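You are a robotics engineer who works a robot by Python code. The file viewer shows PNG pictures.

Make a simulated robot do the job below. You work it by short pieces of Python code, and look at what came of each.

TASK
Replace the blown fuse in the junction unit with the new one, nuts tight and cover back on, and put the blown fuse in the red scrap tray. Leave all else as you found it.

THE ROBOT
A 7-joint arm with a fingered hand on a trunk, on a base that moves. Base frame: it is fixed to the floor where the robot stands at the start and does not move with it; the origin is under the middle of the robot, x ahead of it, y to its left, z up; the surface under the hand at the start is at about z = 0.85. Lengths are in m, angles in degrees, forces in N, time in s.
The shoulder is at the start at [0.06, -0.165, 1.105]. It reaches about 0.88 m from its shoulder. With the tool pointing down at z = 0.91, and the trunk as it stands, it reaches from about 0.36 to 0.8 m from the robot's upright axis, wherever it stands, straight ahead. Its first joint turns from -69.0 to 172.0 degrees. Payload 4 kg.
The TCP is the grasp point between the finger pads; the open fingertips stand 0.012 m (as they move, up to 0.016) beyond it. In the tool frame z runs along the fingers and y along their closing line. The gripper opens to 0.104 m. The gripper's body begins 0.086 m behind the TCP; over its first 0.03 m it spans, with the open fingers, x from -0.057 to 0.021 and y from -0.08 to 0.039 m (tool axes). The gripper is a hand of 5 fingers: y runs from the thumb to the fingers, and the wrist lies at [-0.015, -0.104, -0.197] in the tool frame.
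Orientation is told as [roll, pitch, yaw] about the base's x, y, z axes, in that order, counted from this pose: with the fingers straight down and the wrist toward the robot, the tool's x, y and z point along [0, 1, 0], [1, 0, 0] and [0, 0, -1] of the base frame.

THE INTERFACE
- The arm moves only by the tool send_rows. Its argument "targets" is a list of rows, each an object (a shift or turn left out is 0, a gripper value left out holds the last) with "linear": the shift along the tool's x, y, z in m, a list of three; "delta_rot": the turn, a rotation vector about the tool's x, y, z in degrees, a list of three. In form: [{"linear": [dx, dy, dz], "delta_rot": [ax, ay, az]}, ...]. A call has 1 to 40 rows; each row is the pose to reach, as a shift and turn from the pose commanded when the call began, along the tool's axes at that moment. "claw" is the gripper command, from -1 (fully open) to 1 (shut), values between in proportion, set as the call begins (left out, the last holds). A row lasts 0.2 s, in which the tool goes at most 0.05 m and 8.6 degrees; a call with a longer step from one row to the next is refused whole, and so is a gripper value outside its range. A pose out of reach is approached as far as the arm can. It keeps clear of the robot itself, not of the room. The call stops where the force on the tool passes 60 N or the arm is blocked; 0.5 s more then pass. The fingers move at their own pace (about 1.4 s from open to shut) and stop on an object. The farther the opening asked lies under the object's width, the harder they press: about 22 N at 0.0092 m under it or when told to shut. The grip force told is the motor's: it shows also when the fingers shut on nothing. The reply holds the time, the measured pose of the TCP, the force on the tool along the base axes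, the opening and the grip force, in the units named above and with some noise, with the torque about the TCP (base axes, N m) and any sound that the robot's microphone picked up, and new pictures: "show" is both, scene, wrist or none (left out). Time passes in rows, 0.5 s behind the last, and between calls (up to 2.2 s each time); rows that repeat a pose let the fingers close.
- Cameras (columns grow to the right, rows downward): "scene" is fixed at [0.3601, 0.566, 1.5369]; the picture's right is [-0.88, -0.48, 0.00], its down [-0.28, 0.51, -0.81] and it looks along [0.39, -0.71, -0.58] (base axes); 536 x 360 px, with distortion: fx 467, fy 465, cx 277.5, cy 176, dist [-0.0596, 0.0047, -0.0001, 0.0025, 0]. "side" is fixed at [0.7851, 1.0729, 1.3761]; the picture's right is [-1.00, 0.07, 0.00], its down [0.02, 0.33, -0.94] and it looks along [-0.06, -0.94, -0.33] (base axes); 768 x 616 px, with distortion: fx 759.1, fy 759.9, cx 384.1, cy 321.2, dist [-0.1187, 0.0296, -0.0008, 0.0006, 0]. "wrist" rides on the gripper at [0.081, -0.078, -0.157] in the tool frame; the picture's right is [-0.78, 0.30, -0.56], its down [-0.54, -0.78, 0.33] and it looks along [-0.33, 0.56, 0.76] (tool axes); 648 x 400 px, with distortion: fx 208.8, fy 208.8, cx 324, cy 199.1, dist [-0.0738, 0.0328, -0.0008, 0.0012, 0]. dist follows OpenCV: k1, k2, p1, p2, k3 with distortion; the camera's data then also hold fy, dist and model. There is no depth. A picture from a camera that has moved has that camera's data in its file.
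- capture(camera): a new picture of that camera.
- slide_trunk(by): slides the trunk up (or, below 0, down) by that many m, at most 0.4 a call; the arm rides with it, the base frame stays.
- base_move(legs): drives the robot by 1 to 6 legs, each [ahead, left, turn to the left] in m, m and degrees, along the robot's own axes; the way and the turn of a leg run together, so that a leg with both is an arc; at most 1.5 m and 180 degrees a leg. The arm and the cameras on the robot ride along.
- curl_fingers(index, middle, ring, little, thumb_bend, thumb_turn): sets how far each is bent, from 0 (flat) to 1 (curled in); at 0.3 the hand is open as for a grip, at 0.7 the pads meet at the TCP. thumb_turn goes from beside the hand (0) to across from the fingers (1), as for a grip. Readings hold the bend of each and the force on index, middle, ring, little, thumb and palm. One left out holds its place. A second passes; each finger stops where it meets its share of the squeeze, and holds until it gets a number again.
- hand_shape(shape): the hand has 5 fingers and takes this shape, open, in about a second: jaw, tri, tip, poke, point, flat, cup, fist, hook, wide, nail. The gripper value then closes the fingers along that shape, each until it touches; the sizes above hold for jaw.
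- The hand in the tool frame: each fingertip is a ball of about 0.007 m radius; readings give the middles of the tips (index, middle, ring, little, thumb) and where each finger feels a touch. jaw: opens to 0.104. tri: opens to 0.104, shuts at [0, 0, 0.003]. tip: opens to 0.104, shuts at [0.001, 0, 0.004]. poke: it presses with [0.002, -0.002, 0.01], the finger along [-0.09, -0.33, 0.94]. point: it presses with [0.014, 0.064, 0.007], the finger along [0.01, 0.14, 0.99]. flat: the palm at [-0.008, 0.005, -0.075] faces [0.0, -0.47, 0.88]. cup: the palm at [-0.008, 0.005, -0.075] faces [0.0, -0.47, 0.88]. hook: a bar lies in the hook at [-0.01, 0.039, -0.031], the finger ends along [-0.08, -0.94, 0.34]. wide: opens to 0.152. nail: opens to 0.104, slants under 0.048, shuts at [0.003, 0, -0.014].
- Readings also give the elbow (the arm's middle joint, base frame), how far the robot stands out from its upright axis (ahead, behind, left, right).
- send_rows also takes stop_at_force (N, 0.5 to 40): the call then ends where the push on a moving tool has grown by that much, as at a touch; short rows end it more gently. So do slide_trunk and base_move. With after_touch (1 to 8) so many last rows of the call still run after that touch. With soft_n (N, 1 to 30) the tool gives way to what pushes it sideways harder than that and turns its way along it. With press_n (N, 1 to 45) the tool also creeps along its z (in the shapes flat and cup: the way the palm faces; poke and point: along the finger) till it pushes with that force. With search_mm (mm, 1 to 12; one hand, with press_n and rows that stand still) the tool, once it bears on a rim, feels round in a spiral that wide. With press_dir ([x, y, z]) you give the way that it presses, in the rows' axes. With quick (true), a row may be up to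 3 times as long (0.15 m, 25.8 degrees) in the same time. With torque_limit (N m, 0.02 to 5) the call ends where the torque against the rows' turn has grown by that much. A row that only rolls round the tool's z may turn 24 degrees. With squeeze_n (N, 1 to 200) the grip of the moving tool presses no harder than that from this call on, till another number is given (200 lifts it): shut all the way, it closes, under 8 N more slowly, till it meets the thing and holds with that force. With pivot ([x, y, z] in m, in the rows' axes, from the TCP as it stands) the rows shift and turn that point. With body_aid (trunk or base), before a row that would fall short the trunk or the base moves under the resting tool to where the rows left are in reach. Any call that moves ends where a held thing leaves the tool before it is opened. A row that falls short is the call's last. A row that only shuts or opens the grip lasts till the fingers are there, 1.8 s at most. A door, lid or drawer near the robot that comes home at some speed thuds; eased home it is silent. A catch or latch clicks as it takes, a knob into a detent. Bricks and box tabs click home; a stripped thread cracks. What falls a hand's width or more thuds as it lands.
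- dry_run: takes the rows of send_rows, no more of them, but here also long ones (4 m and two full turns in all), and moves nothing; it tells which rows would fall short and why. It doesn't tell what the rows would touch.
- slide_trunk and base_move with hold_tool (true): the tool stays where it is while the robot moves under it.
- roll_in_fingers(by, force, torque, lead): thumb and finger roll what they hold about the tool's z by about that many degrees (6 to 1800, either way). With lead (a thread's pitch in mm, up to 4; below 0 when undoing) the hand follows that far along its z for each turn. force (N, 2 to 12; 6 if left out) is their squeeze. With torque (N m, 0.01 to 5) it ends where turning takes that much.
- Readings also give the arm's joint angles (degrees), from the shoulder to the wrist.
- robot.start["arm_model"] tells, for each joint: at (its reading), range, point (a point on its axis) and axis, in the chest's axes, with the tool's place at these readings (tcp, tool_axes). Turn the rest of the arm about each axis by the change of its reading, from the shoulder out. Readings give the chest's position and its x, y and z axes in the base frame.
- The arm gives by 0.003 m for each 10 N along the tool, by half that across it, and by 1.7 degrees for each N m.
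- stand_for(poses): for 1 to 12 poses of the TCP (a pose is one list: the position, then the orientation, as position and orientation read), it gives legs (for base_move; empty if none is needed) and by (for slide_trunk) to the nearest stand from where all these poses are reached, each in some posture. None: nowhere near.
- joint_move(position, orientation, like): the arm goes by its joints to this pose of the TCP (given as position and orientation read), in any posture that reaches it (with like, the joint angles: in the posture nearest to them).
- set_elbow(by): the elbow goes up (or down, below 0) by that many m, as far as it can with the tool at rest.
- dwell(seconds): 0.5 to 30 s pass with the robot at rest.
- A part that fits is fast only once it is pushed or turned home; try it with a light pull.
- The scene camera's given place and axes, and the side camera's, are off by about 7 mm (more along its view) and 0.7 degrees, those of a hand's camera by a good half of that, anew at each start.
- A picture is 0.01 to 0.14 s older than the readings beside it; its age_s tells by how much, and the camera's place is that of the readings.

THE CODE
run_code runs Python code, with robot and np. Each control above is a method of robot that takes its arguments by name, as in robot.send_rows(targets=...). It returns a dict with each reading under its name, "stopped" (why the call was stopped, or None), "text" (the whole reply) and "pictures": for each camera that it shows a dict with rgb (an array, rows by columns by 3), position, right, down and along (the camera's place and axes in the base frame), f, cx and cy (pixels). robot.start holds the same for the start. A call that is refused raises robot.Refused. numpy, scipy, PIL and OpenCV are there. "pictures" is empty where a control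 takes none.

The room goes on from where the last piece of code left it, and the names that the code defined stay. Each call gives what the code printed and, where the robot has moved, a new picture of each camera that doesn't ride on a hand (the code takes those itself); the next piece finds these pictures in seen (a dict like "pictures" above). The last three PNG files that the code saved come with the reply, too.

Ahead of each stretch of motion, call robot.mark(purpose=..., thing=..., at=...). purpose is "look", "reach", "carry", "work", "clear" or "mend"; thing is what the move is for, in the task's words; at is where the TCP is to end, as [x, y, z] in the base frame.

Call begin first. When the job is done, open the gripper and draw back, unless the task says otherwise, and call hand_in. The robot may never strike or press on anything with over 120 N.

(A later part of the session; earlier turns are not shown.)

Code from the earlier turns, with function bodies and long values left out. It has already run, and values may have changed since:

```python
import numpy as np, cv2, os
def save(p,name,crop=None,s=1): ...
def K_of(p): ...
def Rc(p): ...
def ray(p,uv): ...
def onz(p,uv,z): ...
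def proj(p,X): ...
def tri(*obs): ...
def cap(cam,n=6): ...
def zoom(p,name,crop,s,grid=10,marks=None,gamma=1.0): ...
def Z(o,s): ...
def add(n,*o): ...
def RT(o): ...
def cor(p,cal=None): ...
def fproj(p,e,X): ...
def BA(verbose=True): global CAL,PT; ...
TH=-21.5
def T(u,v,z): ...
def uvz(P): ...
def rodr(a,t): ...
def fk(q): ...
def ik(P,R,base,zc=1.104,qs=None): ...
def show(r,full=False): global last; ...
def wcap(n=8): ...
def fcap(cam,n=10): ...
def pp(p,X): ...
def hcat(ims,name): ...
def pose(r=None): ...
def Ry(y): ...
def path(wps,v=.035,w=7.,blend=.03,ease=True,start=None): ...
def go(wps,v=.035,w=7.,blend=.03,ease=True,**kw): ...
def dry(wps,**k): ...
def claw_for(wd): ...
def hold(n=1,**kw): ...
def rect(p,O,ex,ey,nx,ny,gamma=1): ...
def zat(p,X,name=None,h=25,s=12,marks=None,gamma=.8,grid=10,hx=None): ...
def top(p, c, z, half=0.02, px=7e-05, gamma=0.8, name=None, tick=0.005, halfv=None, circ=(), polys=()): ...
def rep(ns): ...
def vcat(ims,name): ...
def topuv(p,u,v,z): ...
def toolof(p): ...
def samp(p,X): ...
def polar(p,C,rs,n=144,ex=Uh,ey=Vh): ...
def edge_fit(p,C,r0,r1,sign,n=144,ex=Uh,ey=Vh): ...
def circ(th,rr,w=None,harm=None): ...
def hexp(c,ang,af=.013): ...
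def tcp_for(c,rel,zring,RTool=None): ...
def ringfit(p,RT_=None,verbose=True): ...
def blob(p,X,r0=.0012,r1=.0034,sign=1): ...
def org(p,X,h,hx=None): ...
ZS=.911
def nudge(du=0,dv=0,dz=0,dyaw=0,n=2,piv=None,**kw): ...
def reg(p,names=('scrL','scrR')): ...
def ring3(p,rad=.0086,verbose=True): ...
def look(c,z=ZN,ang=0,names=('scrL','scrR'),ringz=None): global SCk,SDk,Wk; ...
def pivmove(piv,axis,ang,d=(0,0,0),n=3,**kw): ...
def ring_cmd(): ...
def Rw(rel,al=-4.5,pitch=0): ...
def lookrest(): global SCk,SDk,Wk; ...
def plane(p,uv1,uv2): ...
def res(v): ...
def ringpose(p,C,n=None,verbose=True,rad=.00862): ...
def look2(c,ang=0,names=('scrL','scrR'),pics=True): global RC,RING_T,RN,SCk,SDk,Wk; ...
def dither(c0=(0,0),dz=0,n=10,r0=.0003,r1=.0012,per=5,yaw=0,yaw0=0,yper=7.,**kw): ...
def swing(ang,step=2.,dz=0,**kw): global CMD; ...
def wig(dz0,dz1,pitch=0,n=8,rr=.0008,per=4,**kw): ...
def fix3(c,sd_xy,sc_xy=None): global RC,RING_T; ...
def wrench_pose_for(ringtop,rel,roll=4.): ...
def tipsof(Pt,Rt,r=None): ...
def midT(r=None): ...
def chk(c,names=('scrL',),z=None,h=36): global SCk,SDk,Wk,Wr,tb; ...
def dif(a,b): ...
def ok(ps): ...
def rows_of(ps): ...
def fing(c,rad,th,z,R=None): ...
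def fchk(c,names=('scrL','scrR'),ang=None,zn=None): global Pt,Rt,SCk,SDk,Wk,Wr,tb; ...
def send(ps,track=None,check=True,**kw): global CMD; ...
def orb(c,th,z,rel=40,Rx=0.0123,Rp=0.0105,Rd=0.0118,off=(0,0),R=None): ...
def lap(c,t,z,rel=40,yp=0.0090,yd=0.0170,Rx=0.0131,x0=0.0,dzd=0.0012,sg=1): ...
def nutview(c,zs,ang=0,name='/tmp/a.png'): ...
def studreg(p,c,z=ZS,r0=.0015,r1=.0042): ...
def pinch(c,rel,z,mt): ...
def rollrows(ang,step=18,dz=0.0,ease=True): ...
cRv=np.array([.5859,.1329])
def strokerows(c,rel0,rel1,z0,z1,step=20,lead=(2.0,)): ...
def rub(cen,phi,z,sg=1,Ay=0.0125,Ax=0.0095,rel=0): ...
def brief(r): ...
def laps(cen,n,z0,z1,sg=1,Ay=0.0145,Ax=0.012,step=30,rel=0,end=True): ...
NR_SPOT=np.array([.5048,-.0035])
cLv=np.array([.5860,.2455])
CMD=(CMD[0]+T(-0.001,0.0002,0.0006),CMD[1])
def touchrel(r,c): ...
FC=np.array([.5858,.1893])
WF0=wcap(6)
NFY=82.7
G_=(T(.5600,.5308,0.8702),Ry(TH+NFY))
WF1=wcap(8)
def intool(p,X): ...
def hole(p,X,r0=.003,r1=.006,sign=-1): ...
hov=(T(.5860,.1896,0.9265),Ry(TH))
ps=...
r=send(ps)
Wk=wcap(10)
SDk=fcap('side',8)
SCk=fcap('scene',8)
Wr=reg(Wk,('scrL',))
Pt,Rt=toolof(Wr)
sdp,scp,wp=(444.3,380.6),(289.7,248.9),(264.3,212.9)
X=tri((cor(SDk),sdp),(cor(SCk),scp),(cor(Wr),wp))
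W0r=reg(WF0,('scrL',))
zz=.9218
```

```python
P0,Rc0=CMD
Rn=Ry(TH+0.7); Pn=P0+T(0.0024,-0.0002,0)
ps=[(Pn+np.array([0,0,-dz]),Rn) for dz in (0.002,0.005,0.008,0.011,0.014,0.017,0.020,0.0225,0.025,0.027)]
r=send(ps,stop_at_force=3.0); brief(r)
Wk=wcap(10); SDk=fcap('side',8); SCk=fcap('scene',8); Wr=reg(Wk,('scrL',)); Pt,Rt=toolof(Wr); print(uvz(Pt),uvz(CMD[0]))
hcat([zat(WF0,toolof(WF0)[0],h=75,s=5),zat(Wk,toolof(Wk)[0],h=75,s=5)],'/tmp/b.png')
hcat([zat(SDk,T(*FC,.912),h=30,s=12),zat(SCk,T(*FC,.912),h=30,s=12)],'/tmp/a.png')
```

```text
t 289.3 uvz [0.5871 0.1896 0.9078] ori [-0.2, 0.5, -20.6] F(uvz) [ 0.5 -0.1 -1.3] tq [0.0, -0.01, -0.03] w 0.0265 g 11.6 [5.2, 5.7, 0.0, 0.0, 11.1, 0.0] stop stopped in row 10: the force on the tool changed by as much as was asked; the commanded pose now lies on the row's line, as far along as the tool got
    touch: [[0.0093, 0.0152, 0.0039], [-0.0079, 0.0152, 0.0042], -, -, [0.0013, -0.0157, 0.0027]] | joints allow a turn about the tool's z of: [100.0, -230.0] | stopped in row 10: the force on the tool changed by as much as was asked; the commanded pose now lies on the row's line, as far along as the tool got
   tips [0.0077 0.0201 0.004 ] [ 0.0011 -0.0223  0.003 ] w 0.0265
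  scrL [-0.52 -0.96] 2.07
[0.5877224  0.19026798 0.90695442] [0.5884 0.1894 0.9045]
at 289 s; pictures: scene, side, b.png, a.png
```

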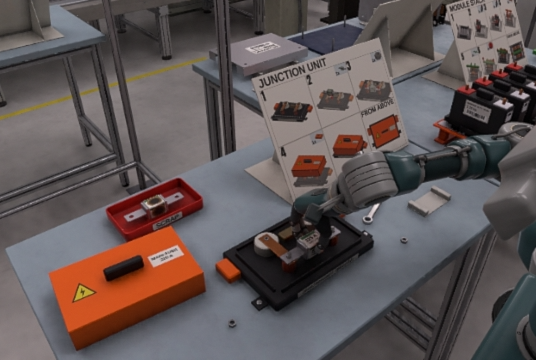

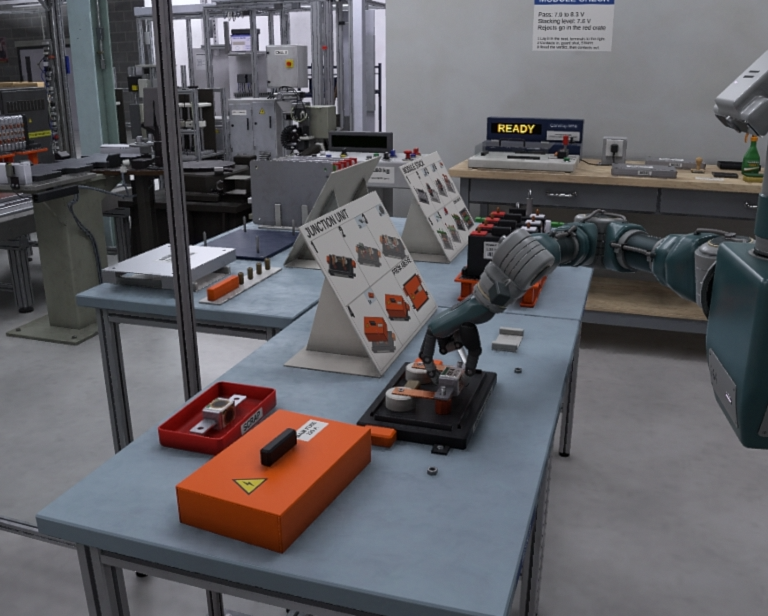

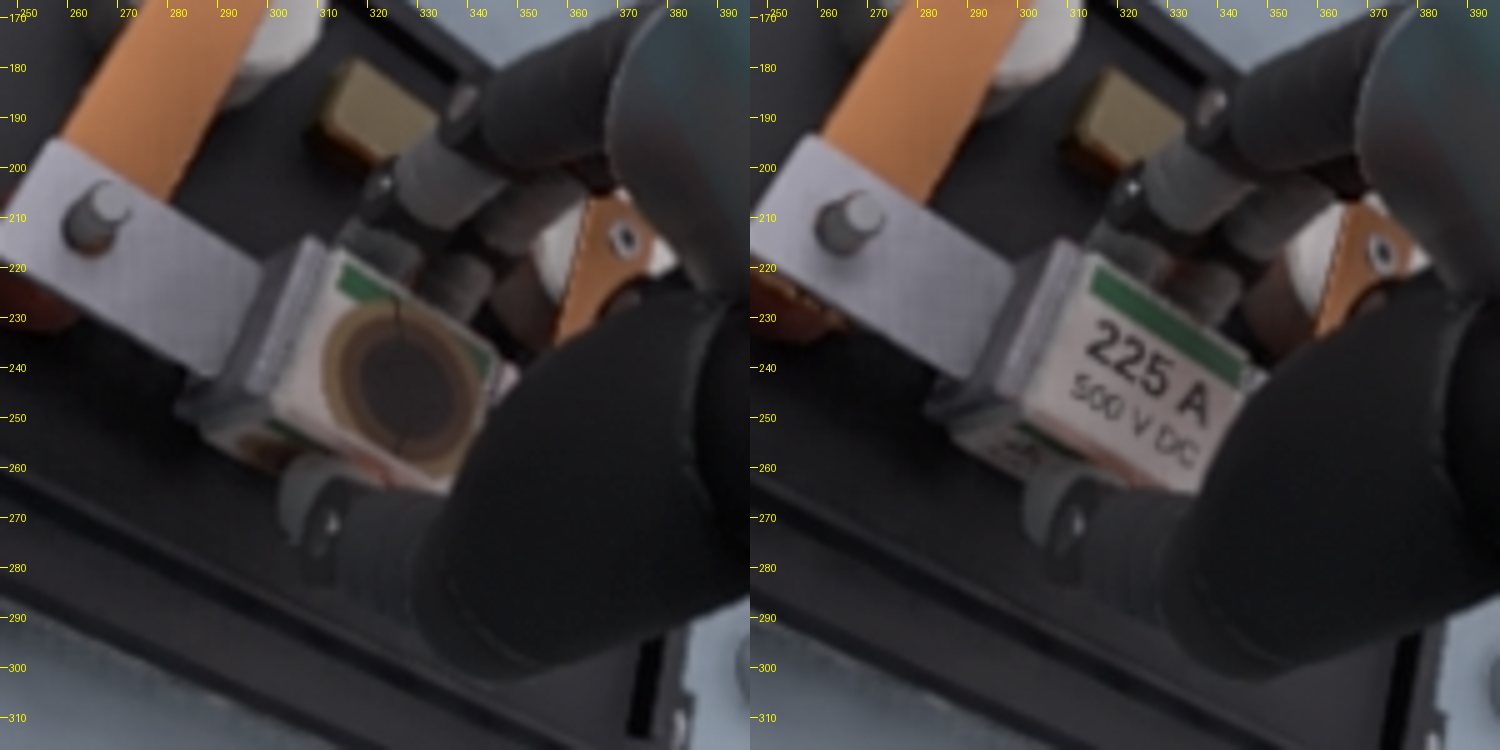

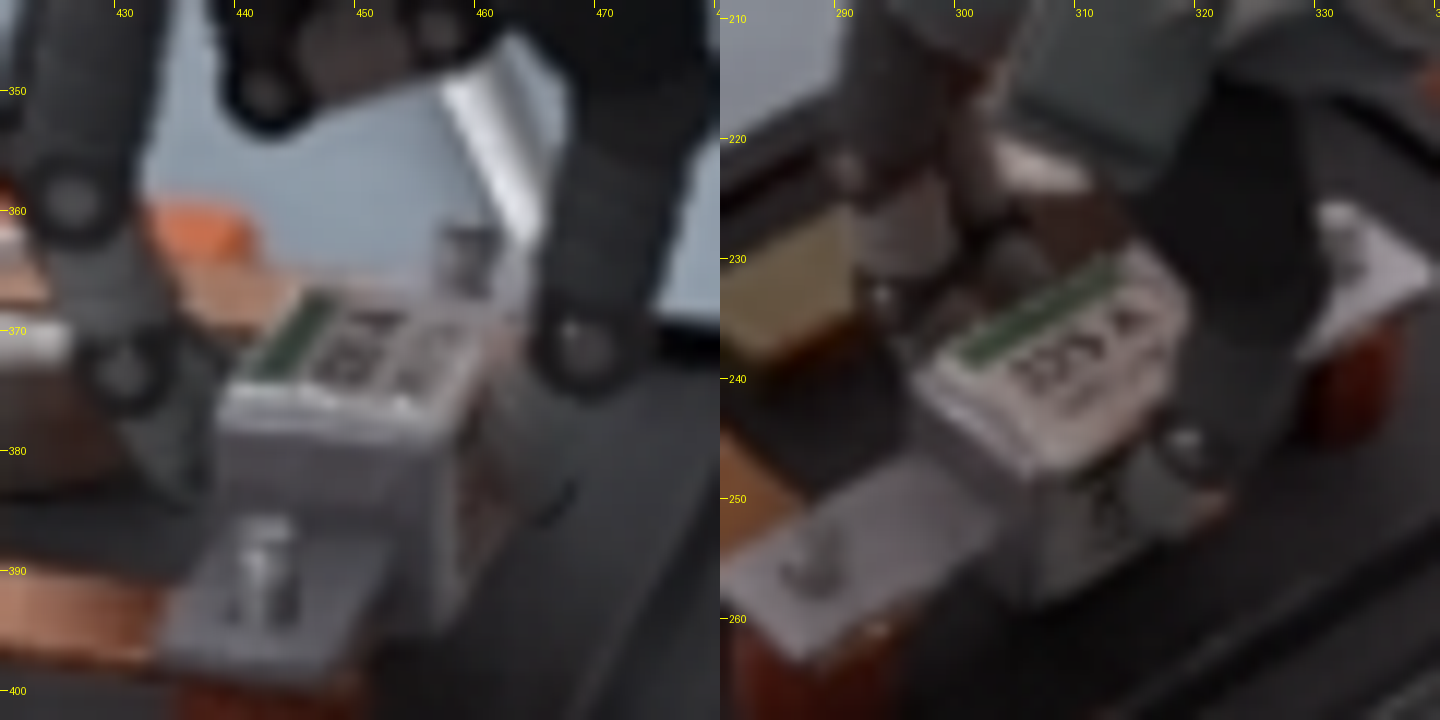

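```python
CMD=(CMD[0]+T(-0.0008,0.0004,0.0028),CMD[1])
P0,Rc0=CMD
robot.mark(purpose='clear',thing='new fuse',at=list(map(float,P0+T(-.004,-.012,.036))))
r=send([(P0+np.array([0,0,0.0005]),Rc0),(P0+np.array([0,0,0.002]),Rc0),(P0+T(0,0,.012),Rc0),(P0+T(-.002,-.005,.027),Rc0),(P0+T(-.004,-.012,.036),Rc0)],claw=claw_for(0.06),squeeze_n=200)
robot.mark(purpose='reach',thing='right fuse nut',at=list(map(float,T(*NR_SPOT,.844))))
r=robot.hand_shape(shape='nail'); show(r)
MN=np.array([0.0026,-0.0015,-0.0146])
hov=pinch(NR_SPOT,-5,0.8700,MN)
ps=path([(T(.545,.07,.935),Ry(TH-2)),(T(.508,-.002,.885),Ry(TH-5)),hov],v=0.033,blend=0.02)
print(len(ps))
r=send(ps,claw=claw_for(0.023)); brief(r)
chk(NR_SPOT,names=(),z=.8555); print(uvz(CMD[0])); nutview(NR_SPOT,(0.850,0.8565),ang=25)
```

```text
t 292.1 uvz [0.5834 0.1787 0.9432] ori [-0.4, 0.5, -20.7] F(uvz) [ 0.4 -0.3 -0.4] tq [0.01, 0.0, 0.04] w 0.0597 g 0.1 [0.0, 0.0, 0.1, 0.1, 0.0, 0.1] stop None
    joints allow a turn about the tool's z of: [100.0, -230.0]
t 293.0 uvz [0.5833 0.1788 0.9429] ori [-0.4, 0.6, -20.7] F(uvz) [-0.6  0.9  0.4] tq [0.0, 0.02, -0.03] w 0.0932 g 0.0 [0.1, 0.1, 0.0, 0.1, 0.1, 0.1] stop None
9
t 296.1 uvz [ 0.5076 -0.0079  0.8571] ori [-0.2, 0.3, -26.2] F(uvz) [-0.2  0.5  0.1] tq [0.02, 0.0, -0.03] w 0.0235 g 0.1 [0.0, 0.0, 0.0, 0.0, 0.1, 0.0] stop None
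    joints allow a turn about the tool's z of: [110.0, -220.0]
   tips [ 0.0022  0.0184 -0.0134] [ 0.0019 -0.0182 -0.0157] w 0.0235
tool [ 0.5065 -0.0081  0.855 ] tips [array([ 0.5251, -0.0073,  0.8683]), array([ 0.4886, -0.0047,  0.8708])] mid [ 0.5069 -0.006   0.8695]
[ 0.50606769 -0.00622084  0.8554    ]
at 296 s; pictures: scene, side, b.png, a.png
```

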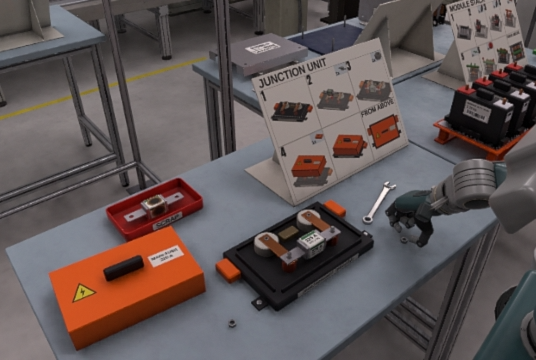

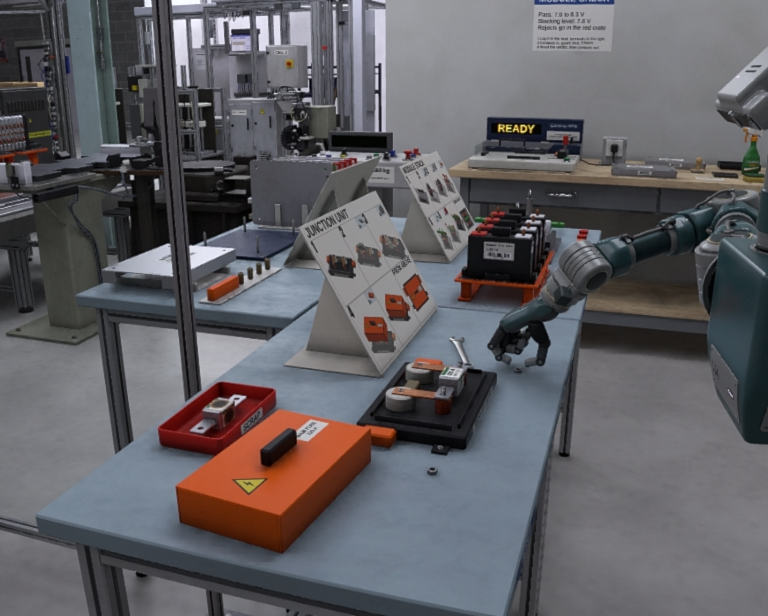

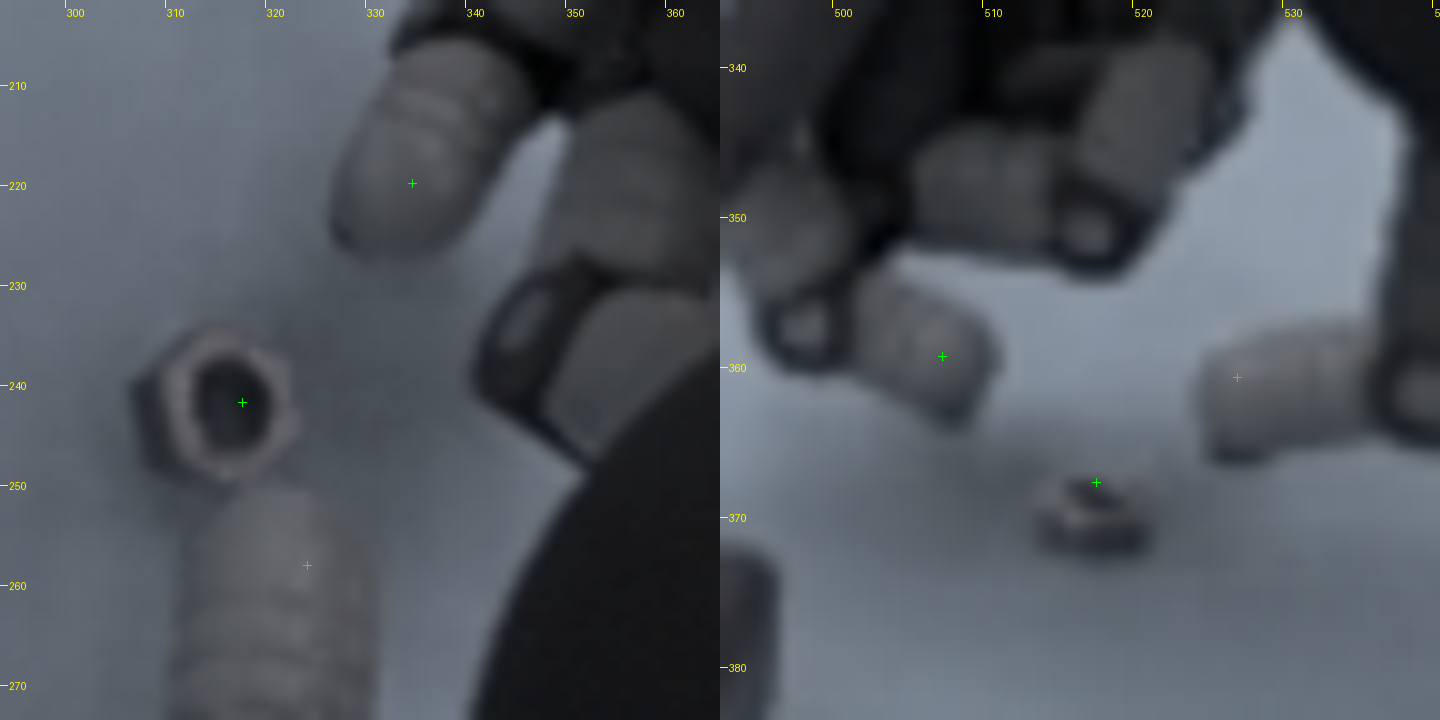

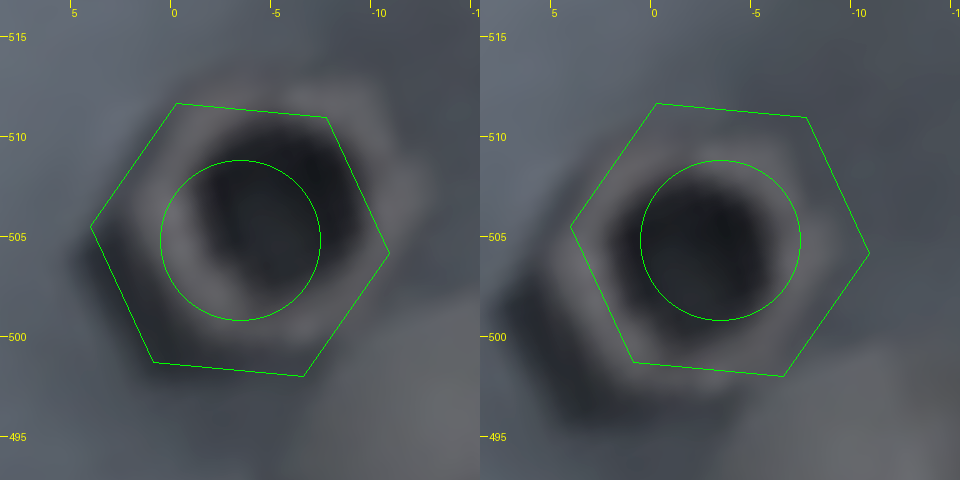

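```python
P0,Rc0=CMD
Pn=P0+T(-0.0017,0.0032,0); Rn=Ry(TH-1)
ps=[(Pn+np.array([0,0,-dz]),Rn) for dz in (0.002,0.005,0.008,0.010,0.012,0.014,0.016)]
r=send(ps,stop_at_force=2.5); brief(r)
chk(NR_SPOT,names=(),z=.8555)
```

```text
t 298.2 uvz [ 0.5036 -0.0045  0.843 ] ori [-0.1, 0.3, -22.3] F(uvz) [1.2 0.7 2.5] tq [-0.02, -0.08, -0.06] w 0.0229 g 0.1 [2.6, 0.0, 0.0, 0.0, 0.0, 0.0] stop stopped in row 7: the force on the tool changed by as much as was asked; the commanded pose now lies on the row's line, as far along as the tool got
    touch: [[0.0059, 0.014, -0.0068], -, -, -, -] | joints allow a turn about the tool's z of: [110.0, -220.0] | stopped in row 7: the force on the tool changed by as much as was asked; the commanded pose now lies on the row's line, as far along as the tool got
   tips [ 0.003   0.0183 -0.0128] [ 0.0019 -0.0182 -0.0157] w 0.0229
tool [ 0.5058 -0.0044  0.8438] tips [array([ 0.5242, -0.0017,  0.8565]), array([ 0.4877, -0.0023,  0.8596])] mid [ 0.5059 -0.002   0.858 ]
at 298 s; pictures: scene, side, b.png
```

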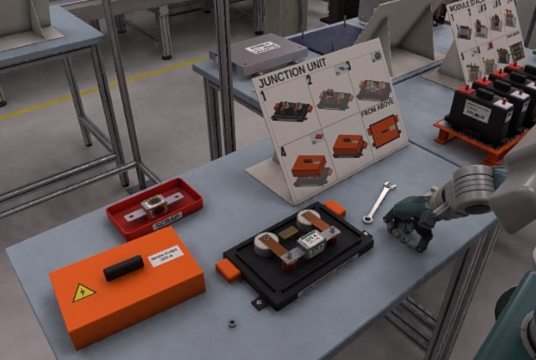

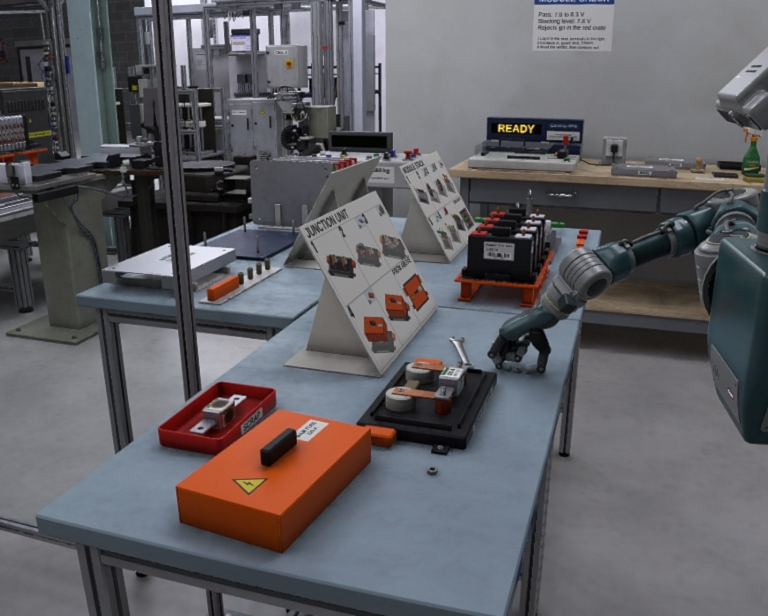

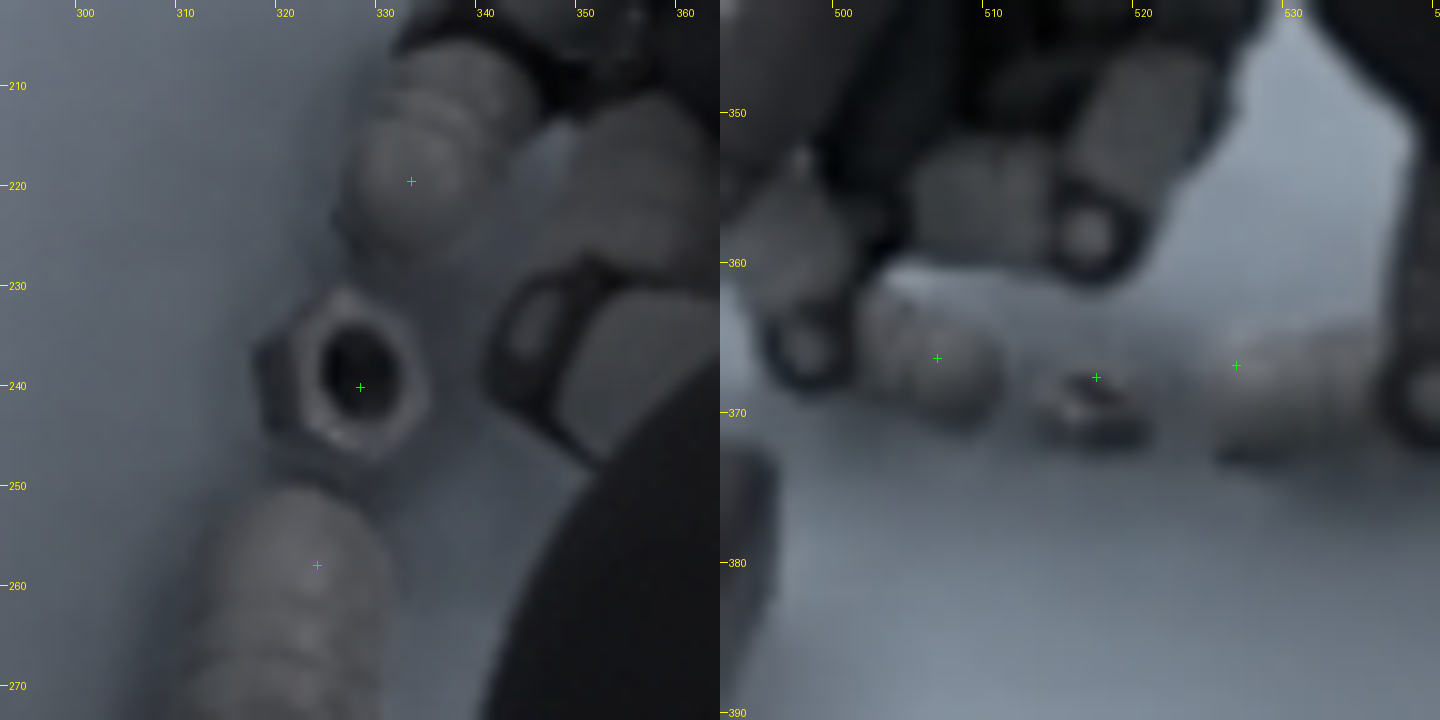

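```python
Pc=CMD
r=send([CMD],claw=1,squeeze_n=5,press_n=2.5); brief(r)
CMD=(np.array([Pc[0][0],Pc[0][1],CMD[0][2]]),Pc[1])
P0,Rc0=CMD
robot.mark(purpose='carry',thing='right fuse nut',at=list(map(float,T(.5869,.130,.900))))
r=send([(P0+np.array([0,0,dz]),Rc0) for dz in (0.006,0.014)]); brief(r)
chk(NR_SPOT,names=(),z=.8695,h=24)
```

```text
t 299.5 uvz [ 0.5046 -0.0035  0.842 ] ori [-0.2, 0.3, -22.3] F(uvz) [0.8 0.4 2.5] tq [0.01, -0.03, -0.01] w 0.0093 g 4.7 [6.1, 0.0, 0.1, 0.1, 4.2, 0.1] stop None
    touch: [[0.0035, 0.0085, -0.0094], -, -, -, [0.0031, -0.0079, -0.0124]] | joints allow a turn about the tool's z of: [110.0, -220.0]
   tips [ 0.0044  0.0108 -0.0141] [ 0.0025 -0.014  -0.0159] w 0.0093
t 300.4 uvz [ 0.5039 -0.0025  0.8556] ori [-0.1, 0.3, -22.4] F(uvz) [ 0.8 -1.   0.5] tq [-0.02, -0.02, 0.0] w 0.008 g 5.6 [4.3, 0.1, 0.0, 0.0, 4.2, 0.1] stop None
    touch: [[0.0013, 0.0049, -0.0096], -, -, -, [0.0017, -0.0077, -0.0114]] | joints allow a turn about the tool's z of: [110.0, -220.0]
   tips [ 0.0035  0.0104 -0.0127] [ 0.0036 -0.0138 -0.0148] w 0.008
tool [ 0.5043 -0.0025  0.8575] tips [array([0.5149, 0.0009, 0.8702]), array([0.4907, 0.0013, 0.8724])] mid [0.5028 0.0011 0.8713]
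at 300 s; pictures: scene, side, b.png
```

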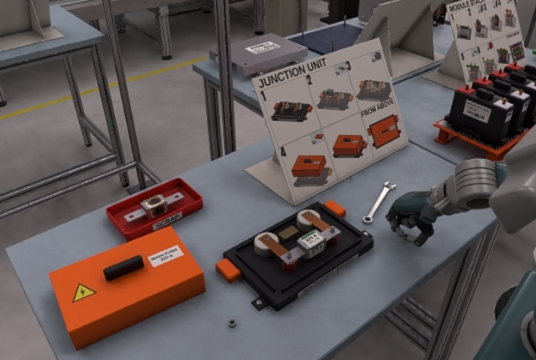

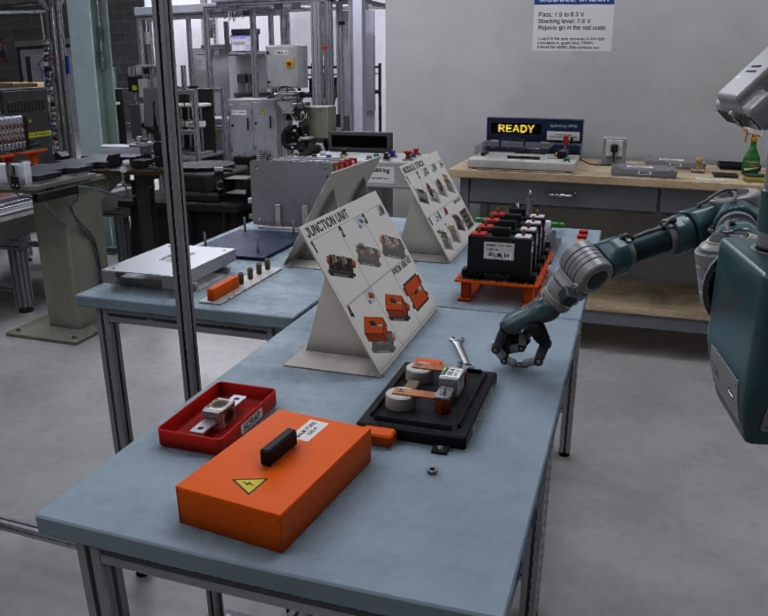

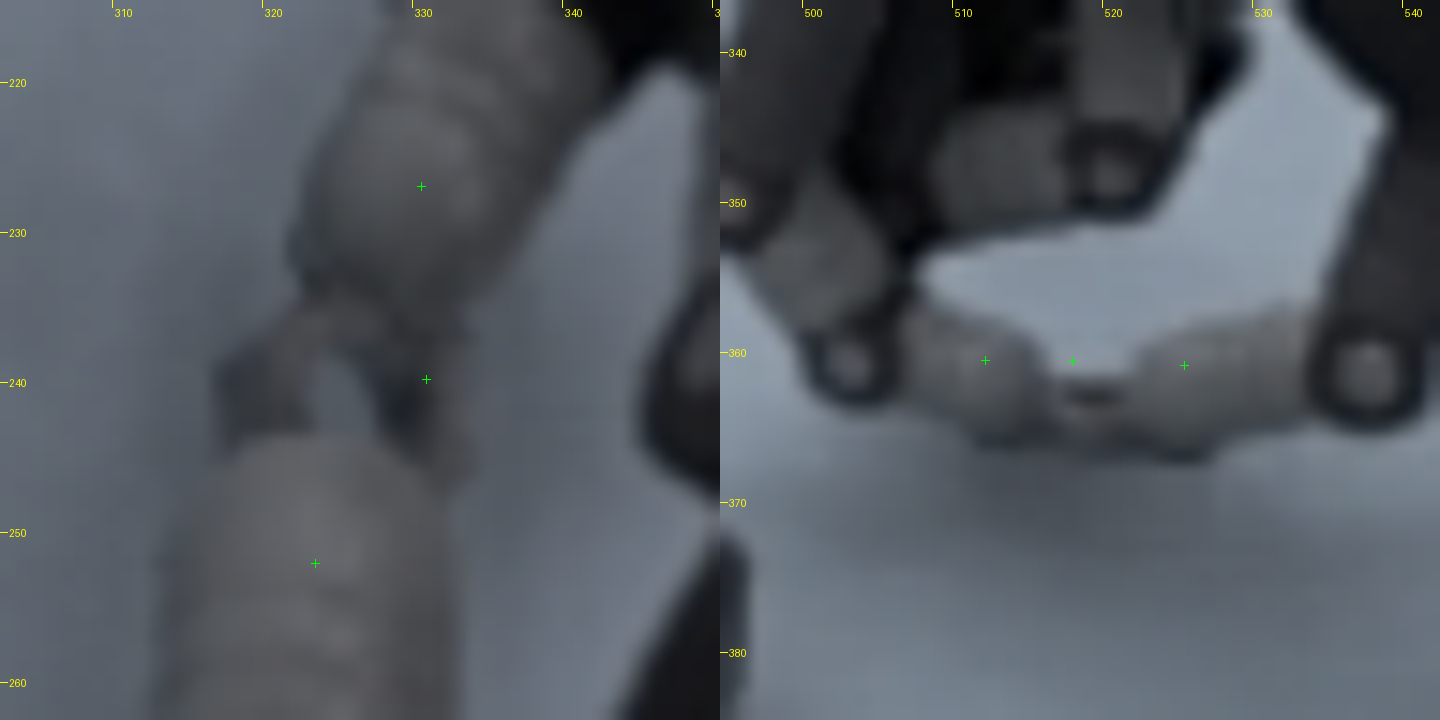

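```python
def tool_pt(p,uv,zt):
    Pt,Rt=toolof(p); c=cor(p); X=onz(c,uv,Pt[2]-zt)
    return Rt.T@(X-Pt)
NUT_T=tool_pt(Wk,(326.7,242.3),-0.0135); print(NUT_T)
hov=pinch(cRv,0,0.9235,NUT_T)
ps=path([(T(.508,.004,.885),Ry(TH)),(T(.55,.075,.918),Ry(TH)),(hov[0]+T(-.002,-.005,.006),Ry(TH)),hov],v=0.03,blend=0.012)
print(len(ps))
r=send(ps); brief(r)
chk(cRv,h=24); print(uvz(CMD[0]))
Pt,Rt=toolof(Wr); print('nut by pic',uvz(Pt+Rt@NUT_T))
hcat([top(Wr,cRv,z,half=0.014,px=5e-5,circ=[(*cRv,.004)]) for z in (ZS,(Pt+Rt@NUT_T)[2])],'/tmp/a.png')
hcat([zat(SDk,T(*cRv,.915),h=14,s=24,marks=np.array([T(*cRv,ZS),Pt+Rt@NUT_T])),zat(SCk,T(*cRv,.915),h=14,s=24,marks=np.array([T(*cRv,ZS),Pt+Rt@NUT_T]))],'/tmp/c.png')
```

```text
[ 0.00291726 -0.00439818 -0.01347716]
8
t 302.4 uvz [0.5908 0.1296 0.9092] ori [-0.1, 0.6, -21.4] F(uvz) [0.  0.  0.1] tq [0.02, 0.01, 0.0] w 0.0079 g 4.8 [4.1, 0.1, 0.1, 0.1, 3.9, 0.0] stop None
    touch: [[0.0007, 0.0049, -0.0104], -, -, -, [0.0019, -0.0083, -0.0105]] | joints allow a turn about the tool's z of: [120.0, -230.0]
   tips [ 0.0035  0.0104 -0.0127] [ 0.0036 -0.0138 -0.0148] w 0.0079
  scrL [-0.24  0.21] 2.09
tool [0.5911 0.129  0.909 ] tips [array([0.6016, 0.1325, 0.9217]), array([0.5774, 0.1325, 0.9239])] mid [0.5895 0.1325 0.9228]
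[0.59029818 0.12998274 0.91002284]
nut by pic [0.58679658 0.13187253 0.92254512]
at 302 s; pictures: scene, side, b.png, a.png, c.png
```

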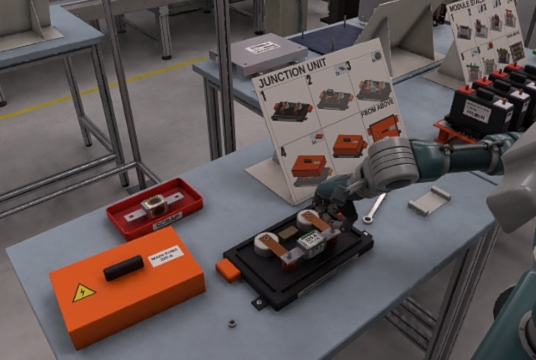

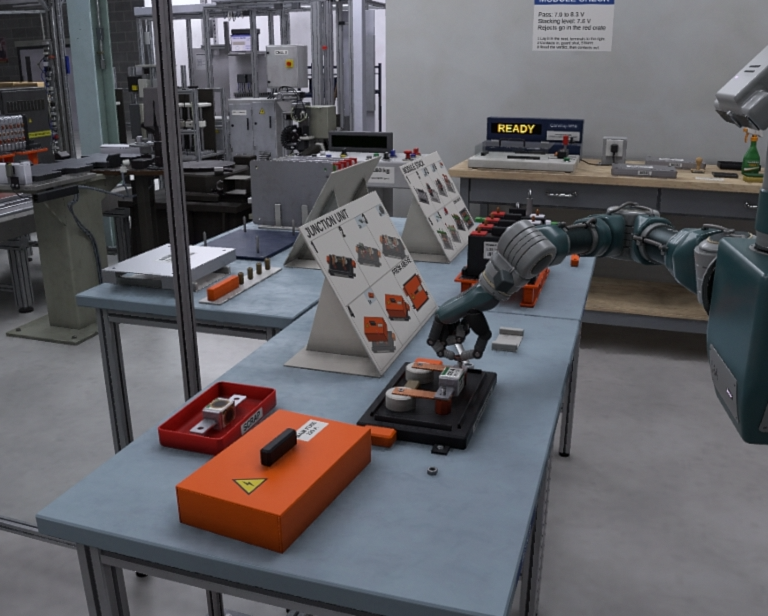

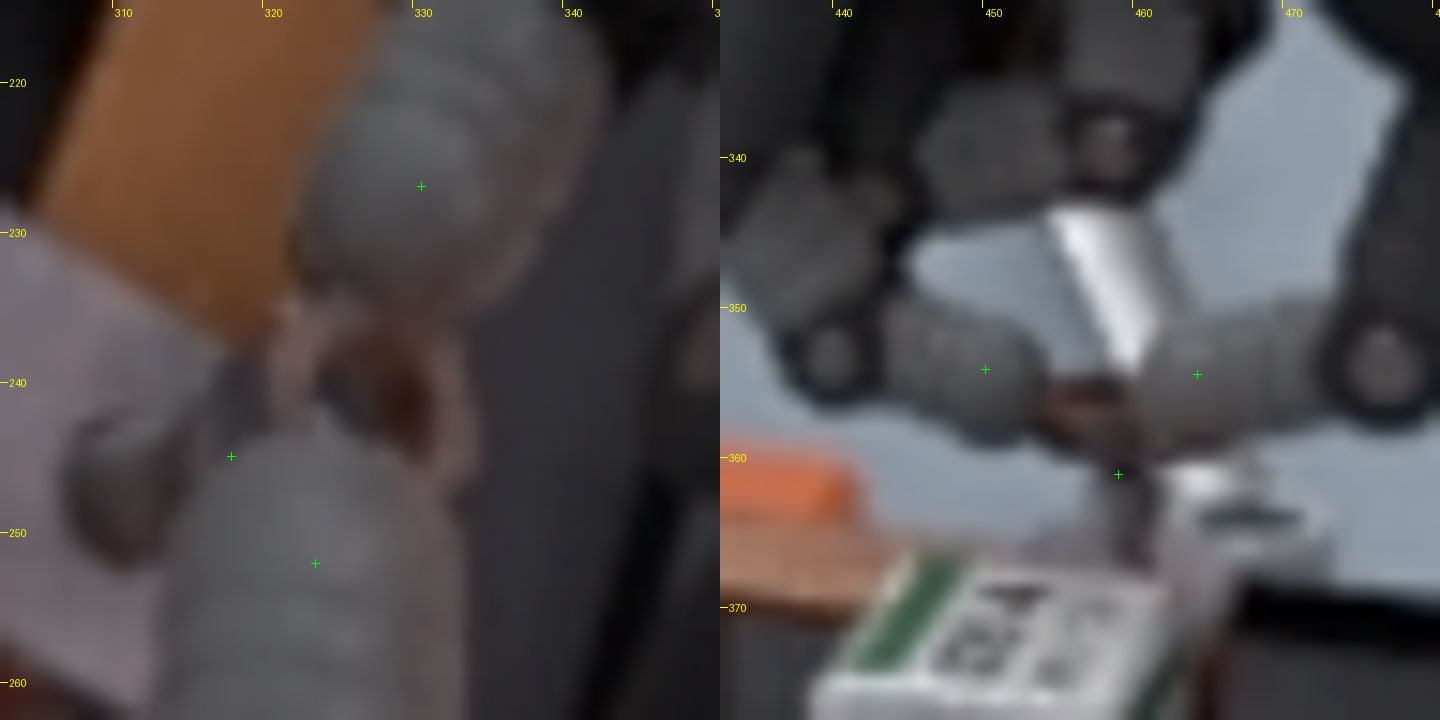

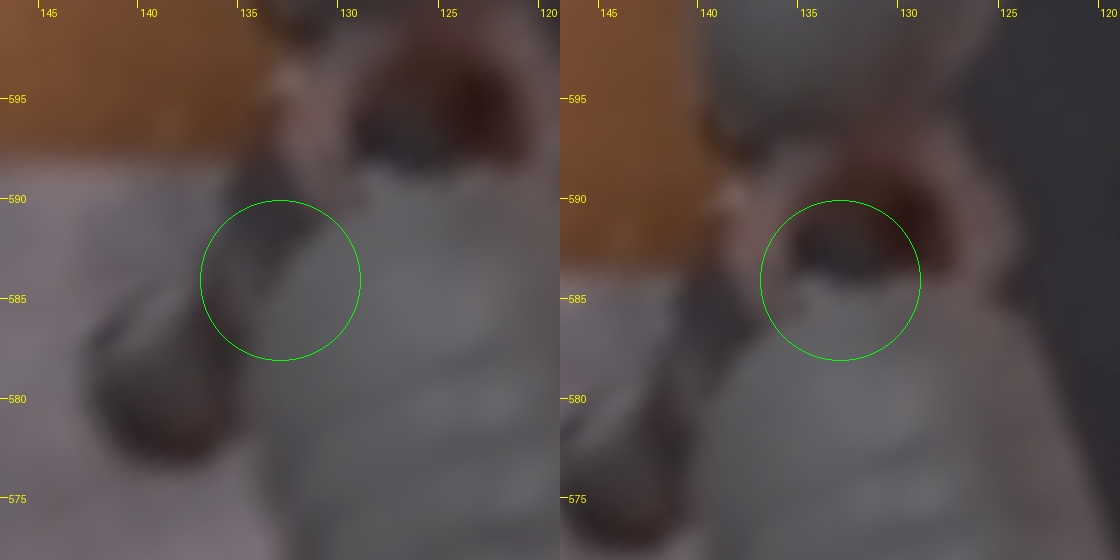

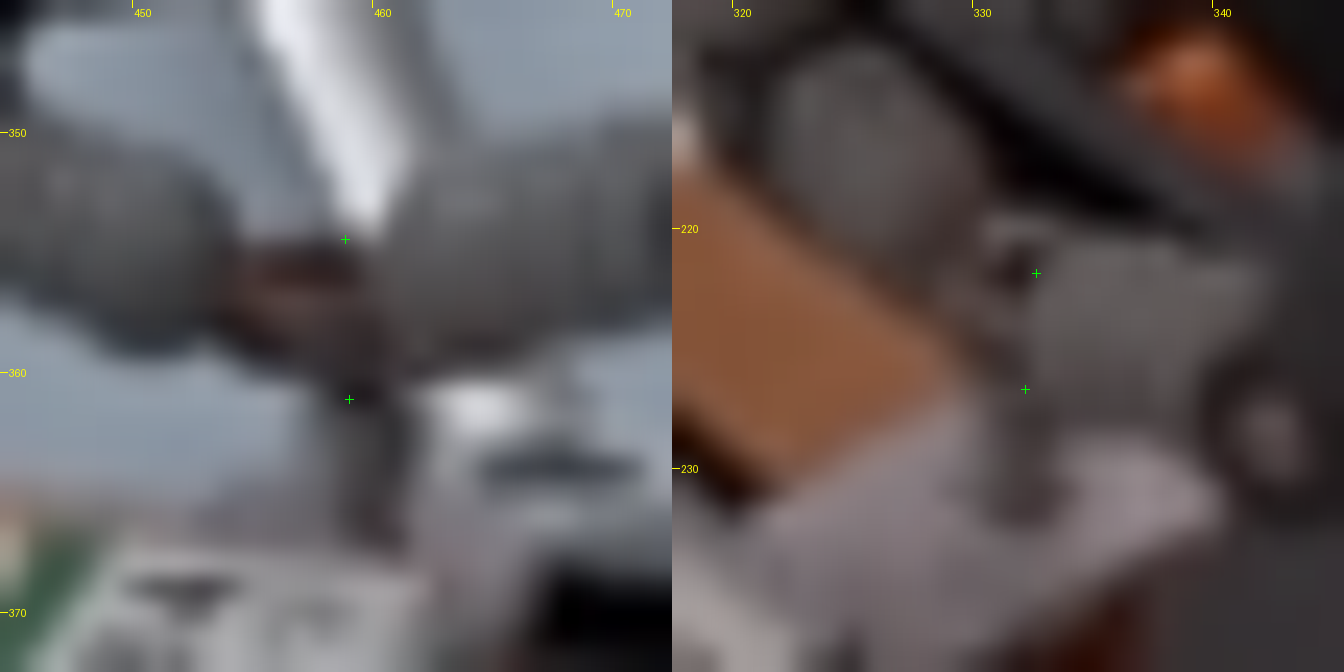

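```python
def t3(*obs):
    X=tri(*[(cor(p),uv) for p,uv in obs]); X=X[0] if isinstance(X,tuple) else X
    return X
Xn=t3((SDk,(457.0,355.6)),(SCk,(331.7,221.4)),(Wr,(327.0,241.3))); print('nut',uvz(Xn).round(4))
print(uvz(t3((SDk,(457.0,355.6)),(Wr,(327.0,241.3)))).round(4))
Xs=t3((SDk,(459.2,367.6)),(SCk,(331.7,231.0)),(Wr,(310.9,247.4))); print('stud foot',uvz(Xs).round(4), uvz(onz(cor(Wr),(310.9,247.4),.8995)).round(4))
print(Rt.T@(Xn-Pt))
```

```text
nut [0.5901 0.1303 0.9197]
[0.5899 0.13   0.9192]
stud foot [0.5855 0.1332 0.8997] [0.5854 0.133  0.8995]
[ 0.00134662 -0.00105039 -0.01067621]
at 302 s; pictures: none, as the robot has not moved
```

```python
r=nudge(-0.0045,0.0028,0.0,n=2); brief(r)
chk(cRv,h=24); print(uvz(CMD[0]))
Pt,Rt=toolof(Wr); NUT_T=np.array([0.00135,-0.00105,-0.0107]); Xn=Pt+Rt@NUT_T; print('nut by pic',uvz(Xn))
hcat([top(Wr,cRv,z,half=0.014,px=5e-5,circ=[(*cRv,.004)]) for z in (.8995,Xn[2])],'/tmp/a.png')
hcat([zat(SDk,T(*cRv,.915),h=14,s=24,marks=np.array([T(*cRv,ZS),Xn])),zat(SCk,T(*cRv,.915),h=14,s=24,marks=np.array([T(*cRv,ZS),Xn]))],'/tmp/c.png')
```

```text
t 303.7 uvz [0.5855 0.1319 0.9101] ori [-0.1, 0.5, -21.4] F(uvz) [ 0.4 -0.1  0.2] tq [-0.01, 0.0, -0.01] w 0.008 g 4.9 [4.5, 0.0, 0.0, 0.1, 4.5, 0.0] stop None
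    touch: [[0.0, 0.0046, -0.009], -, -, -, [0.0025, -0.0077, -0.0102]] | joints allow a turn about the tool's z of: [100.0, -230.0]
   tips [ 0.0029  0.0103 -0.0139] [ 0.0019 -0.0139 -0.0148] w 0.008
  scrL [0.02 1.58] 2.06
tool [0.5859 0.1311 0.9088] tips [array([0.5963, 0.134 , 0.9226]), array([0.5721, 0.133 , 0.9237])] mid [0.5842 0.1335 0.9231]
[0.58579818 0.13278274 0.91002284]
nut by pic [0.58494474 0.13245319 0.9194701 ]
at 304 s; pictures: scene, side, b.png, a.png, c.png
```

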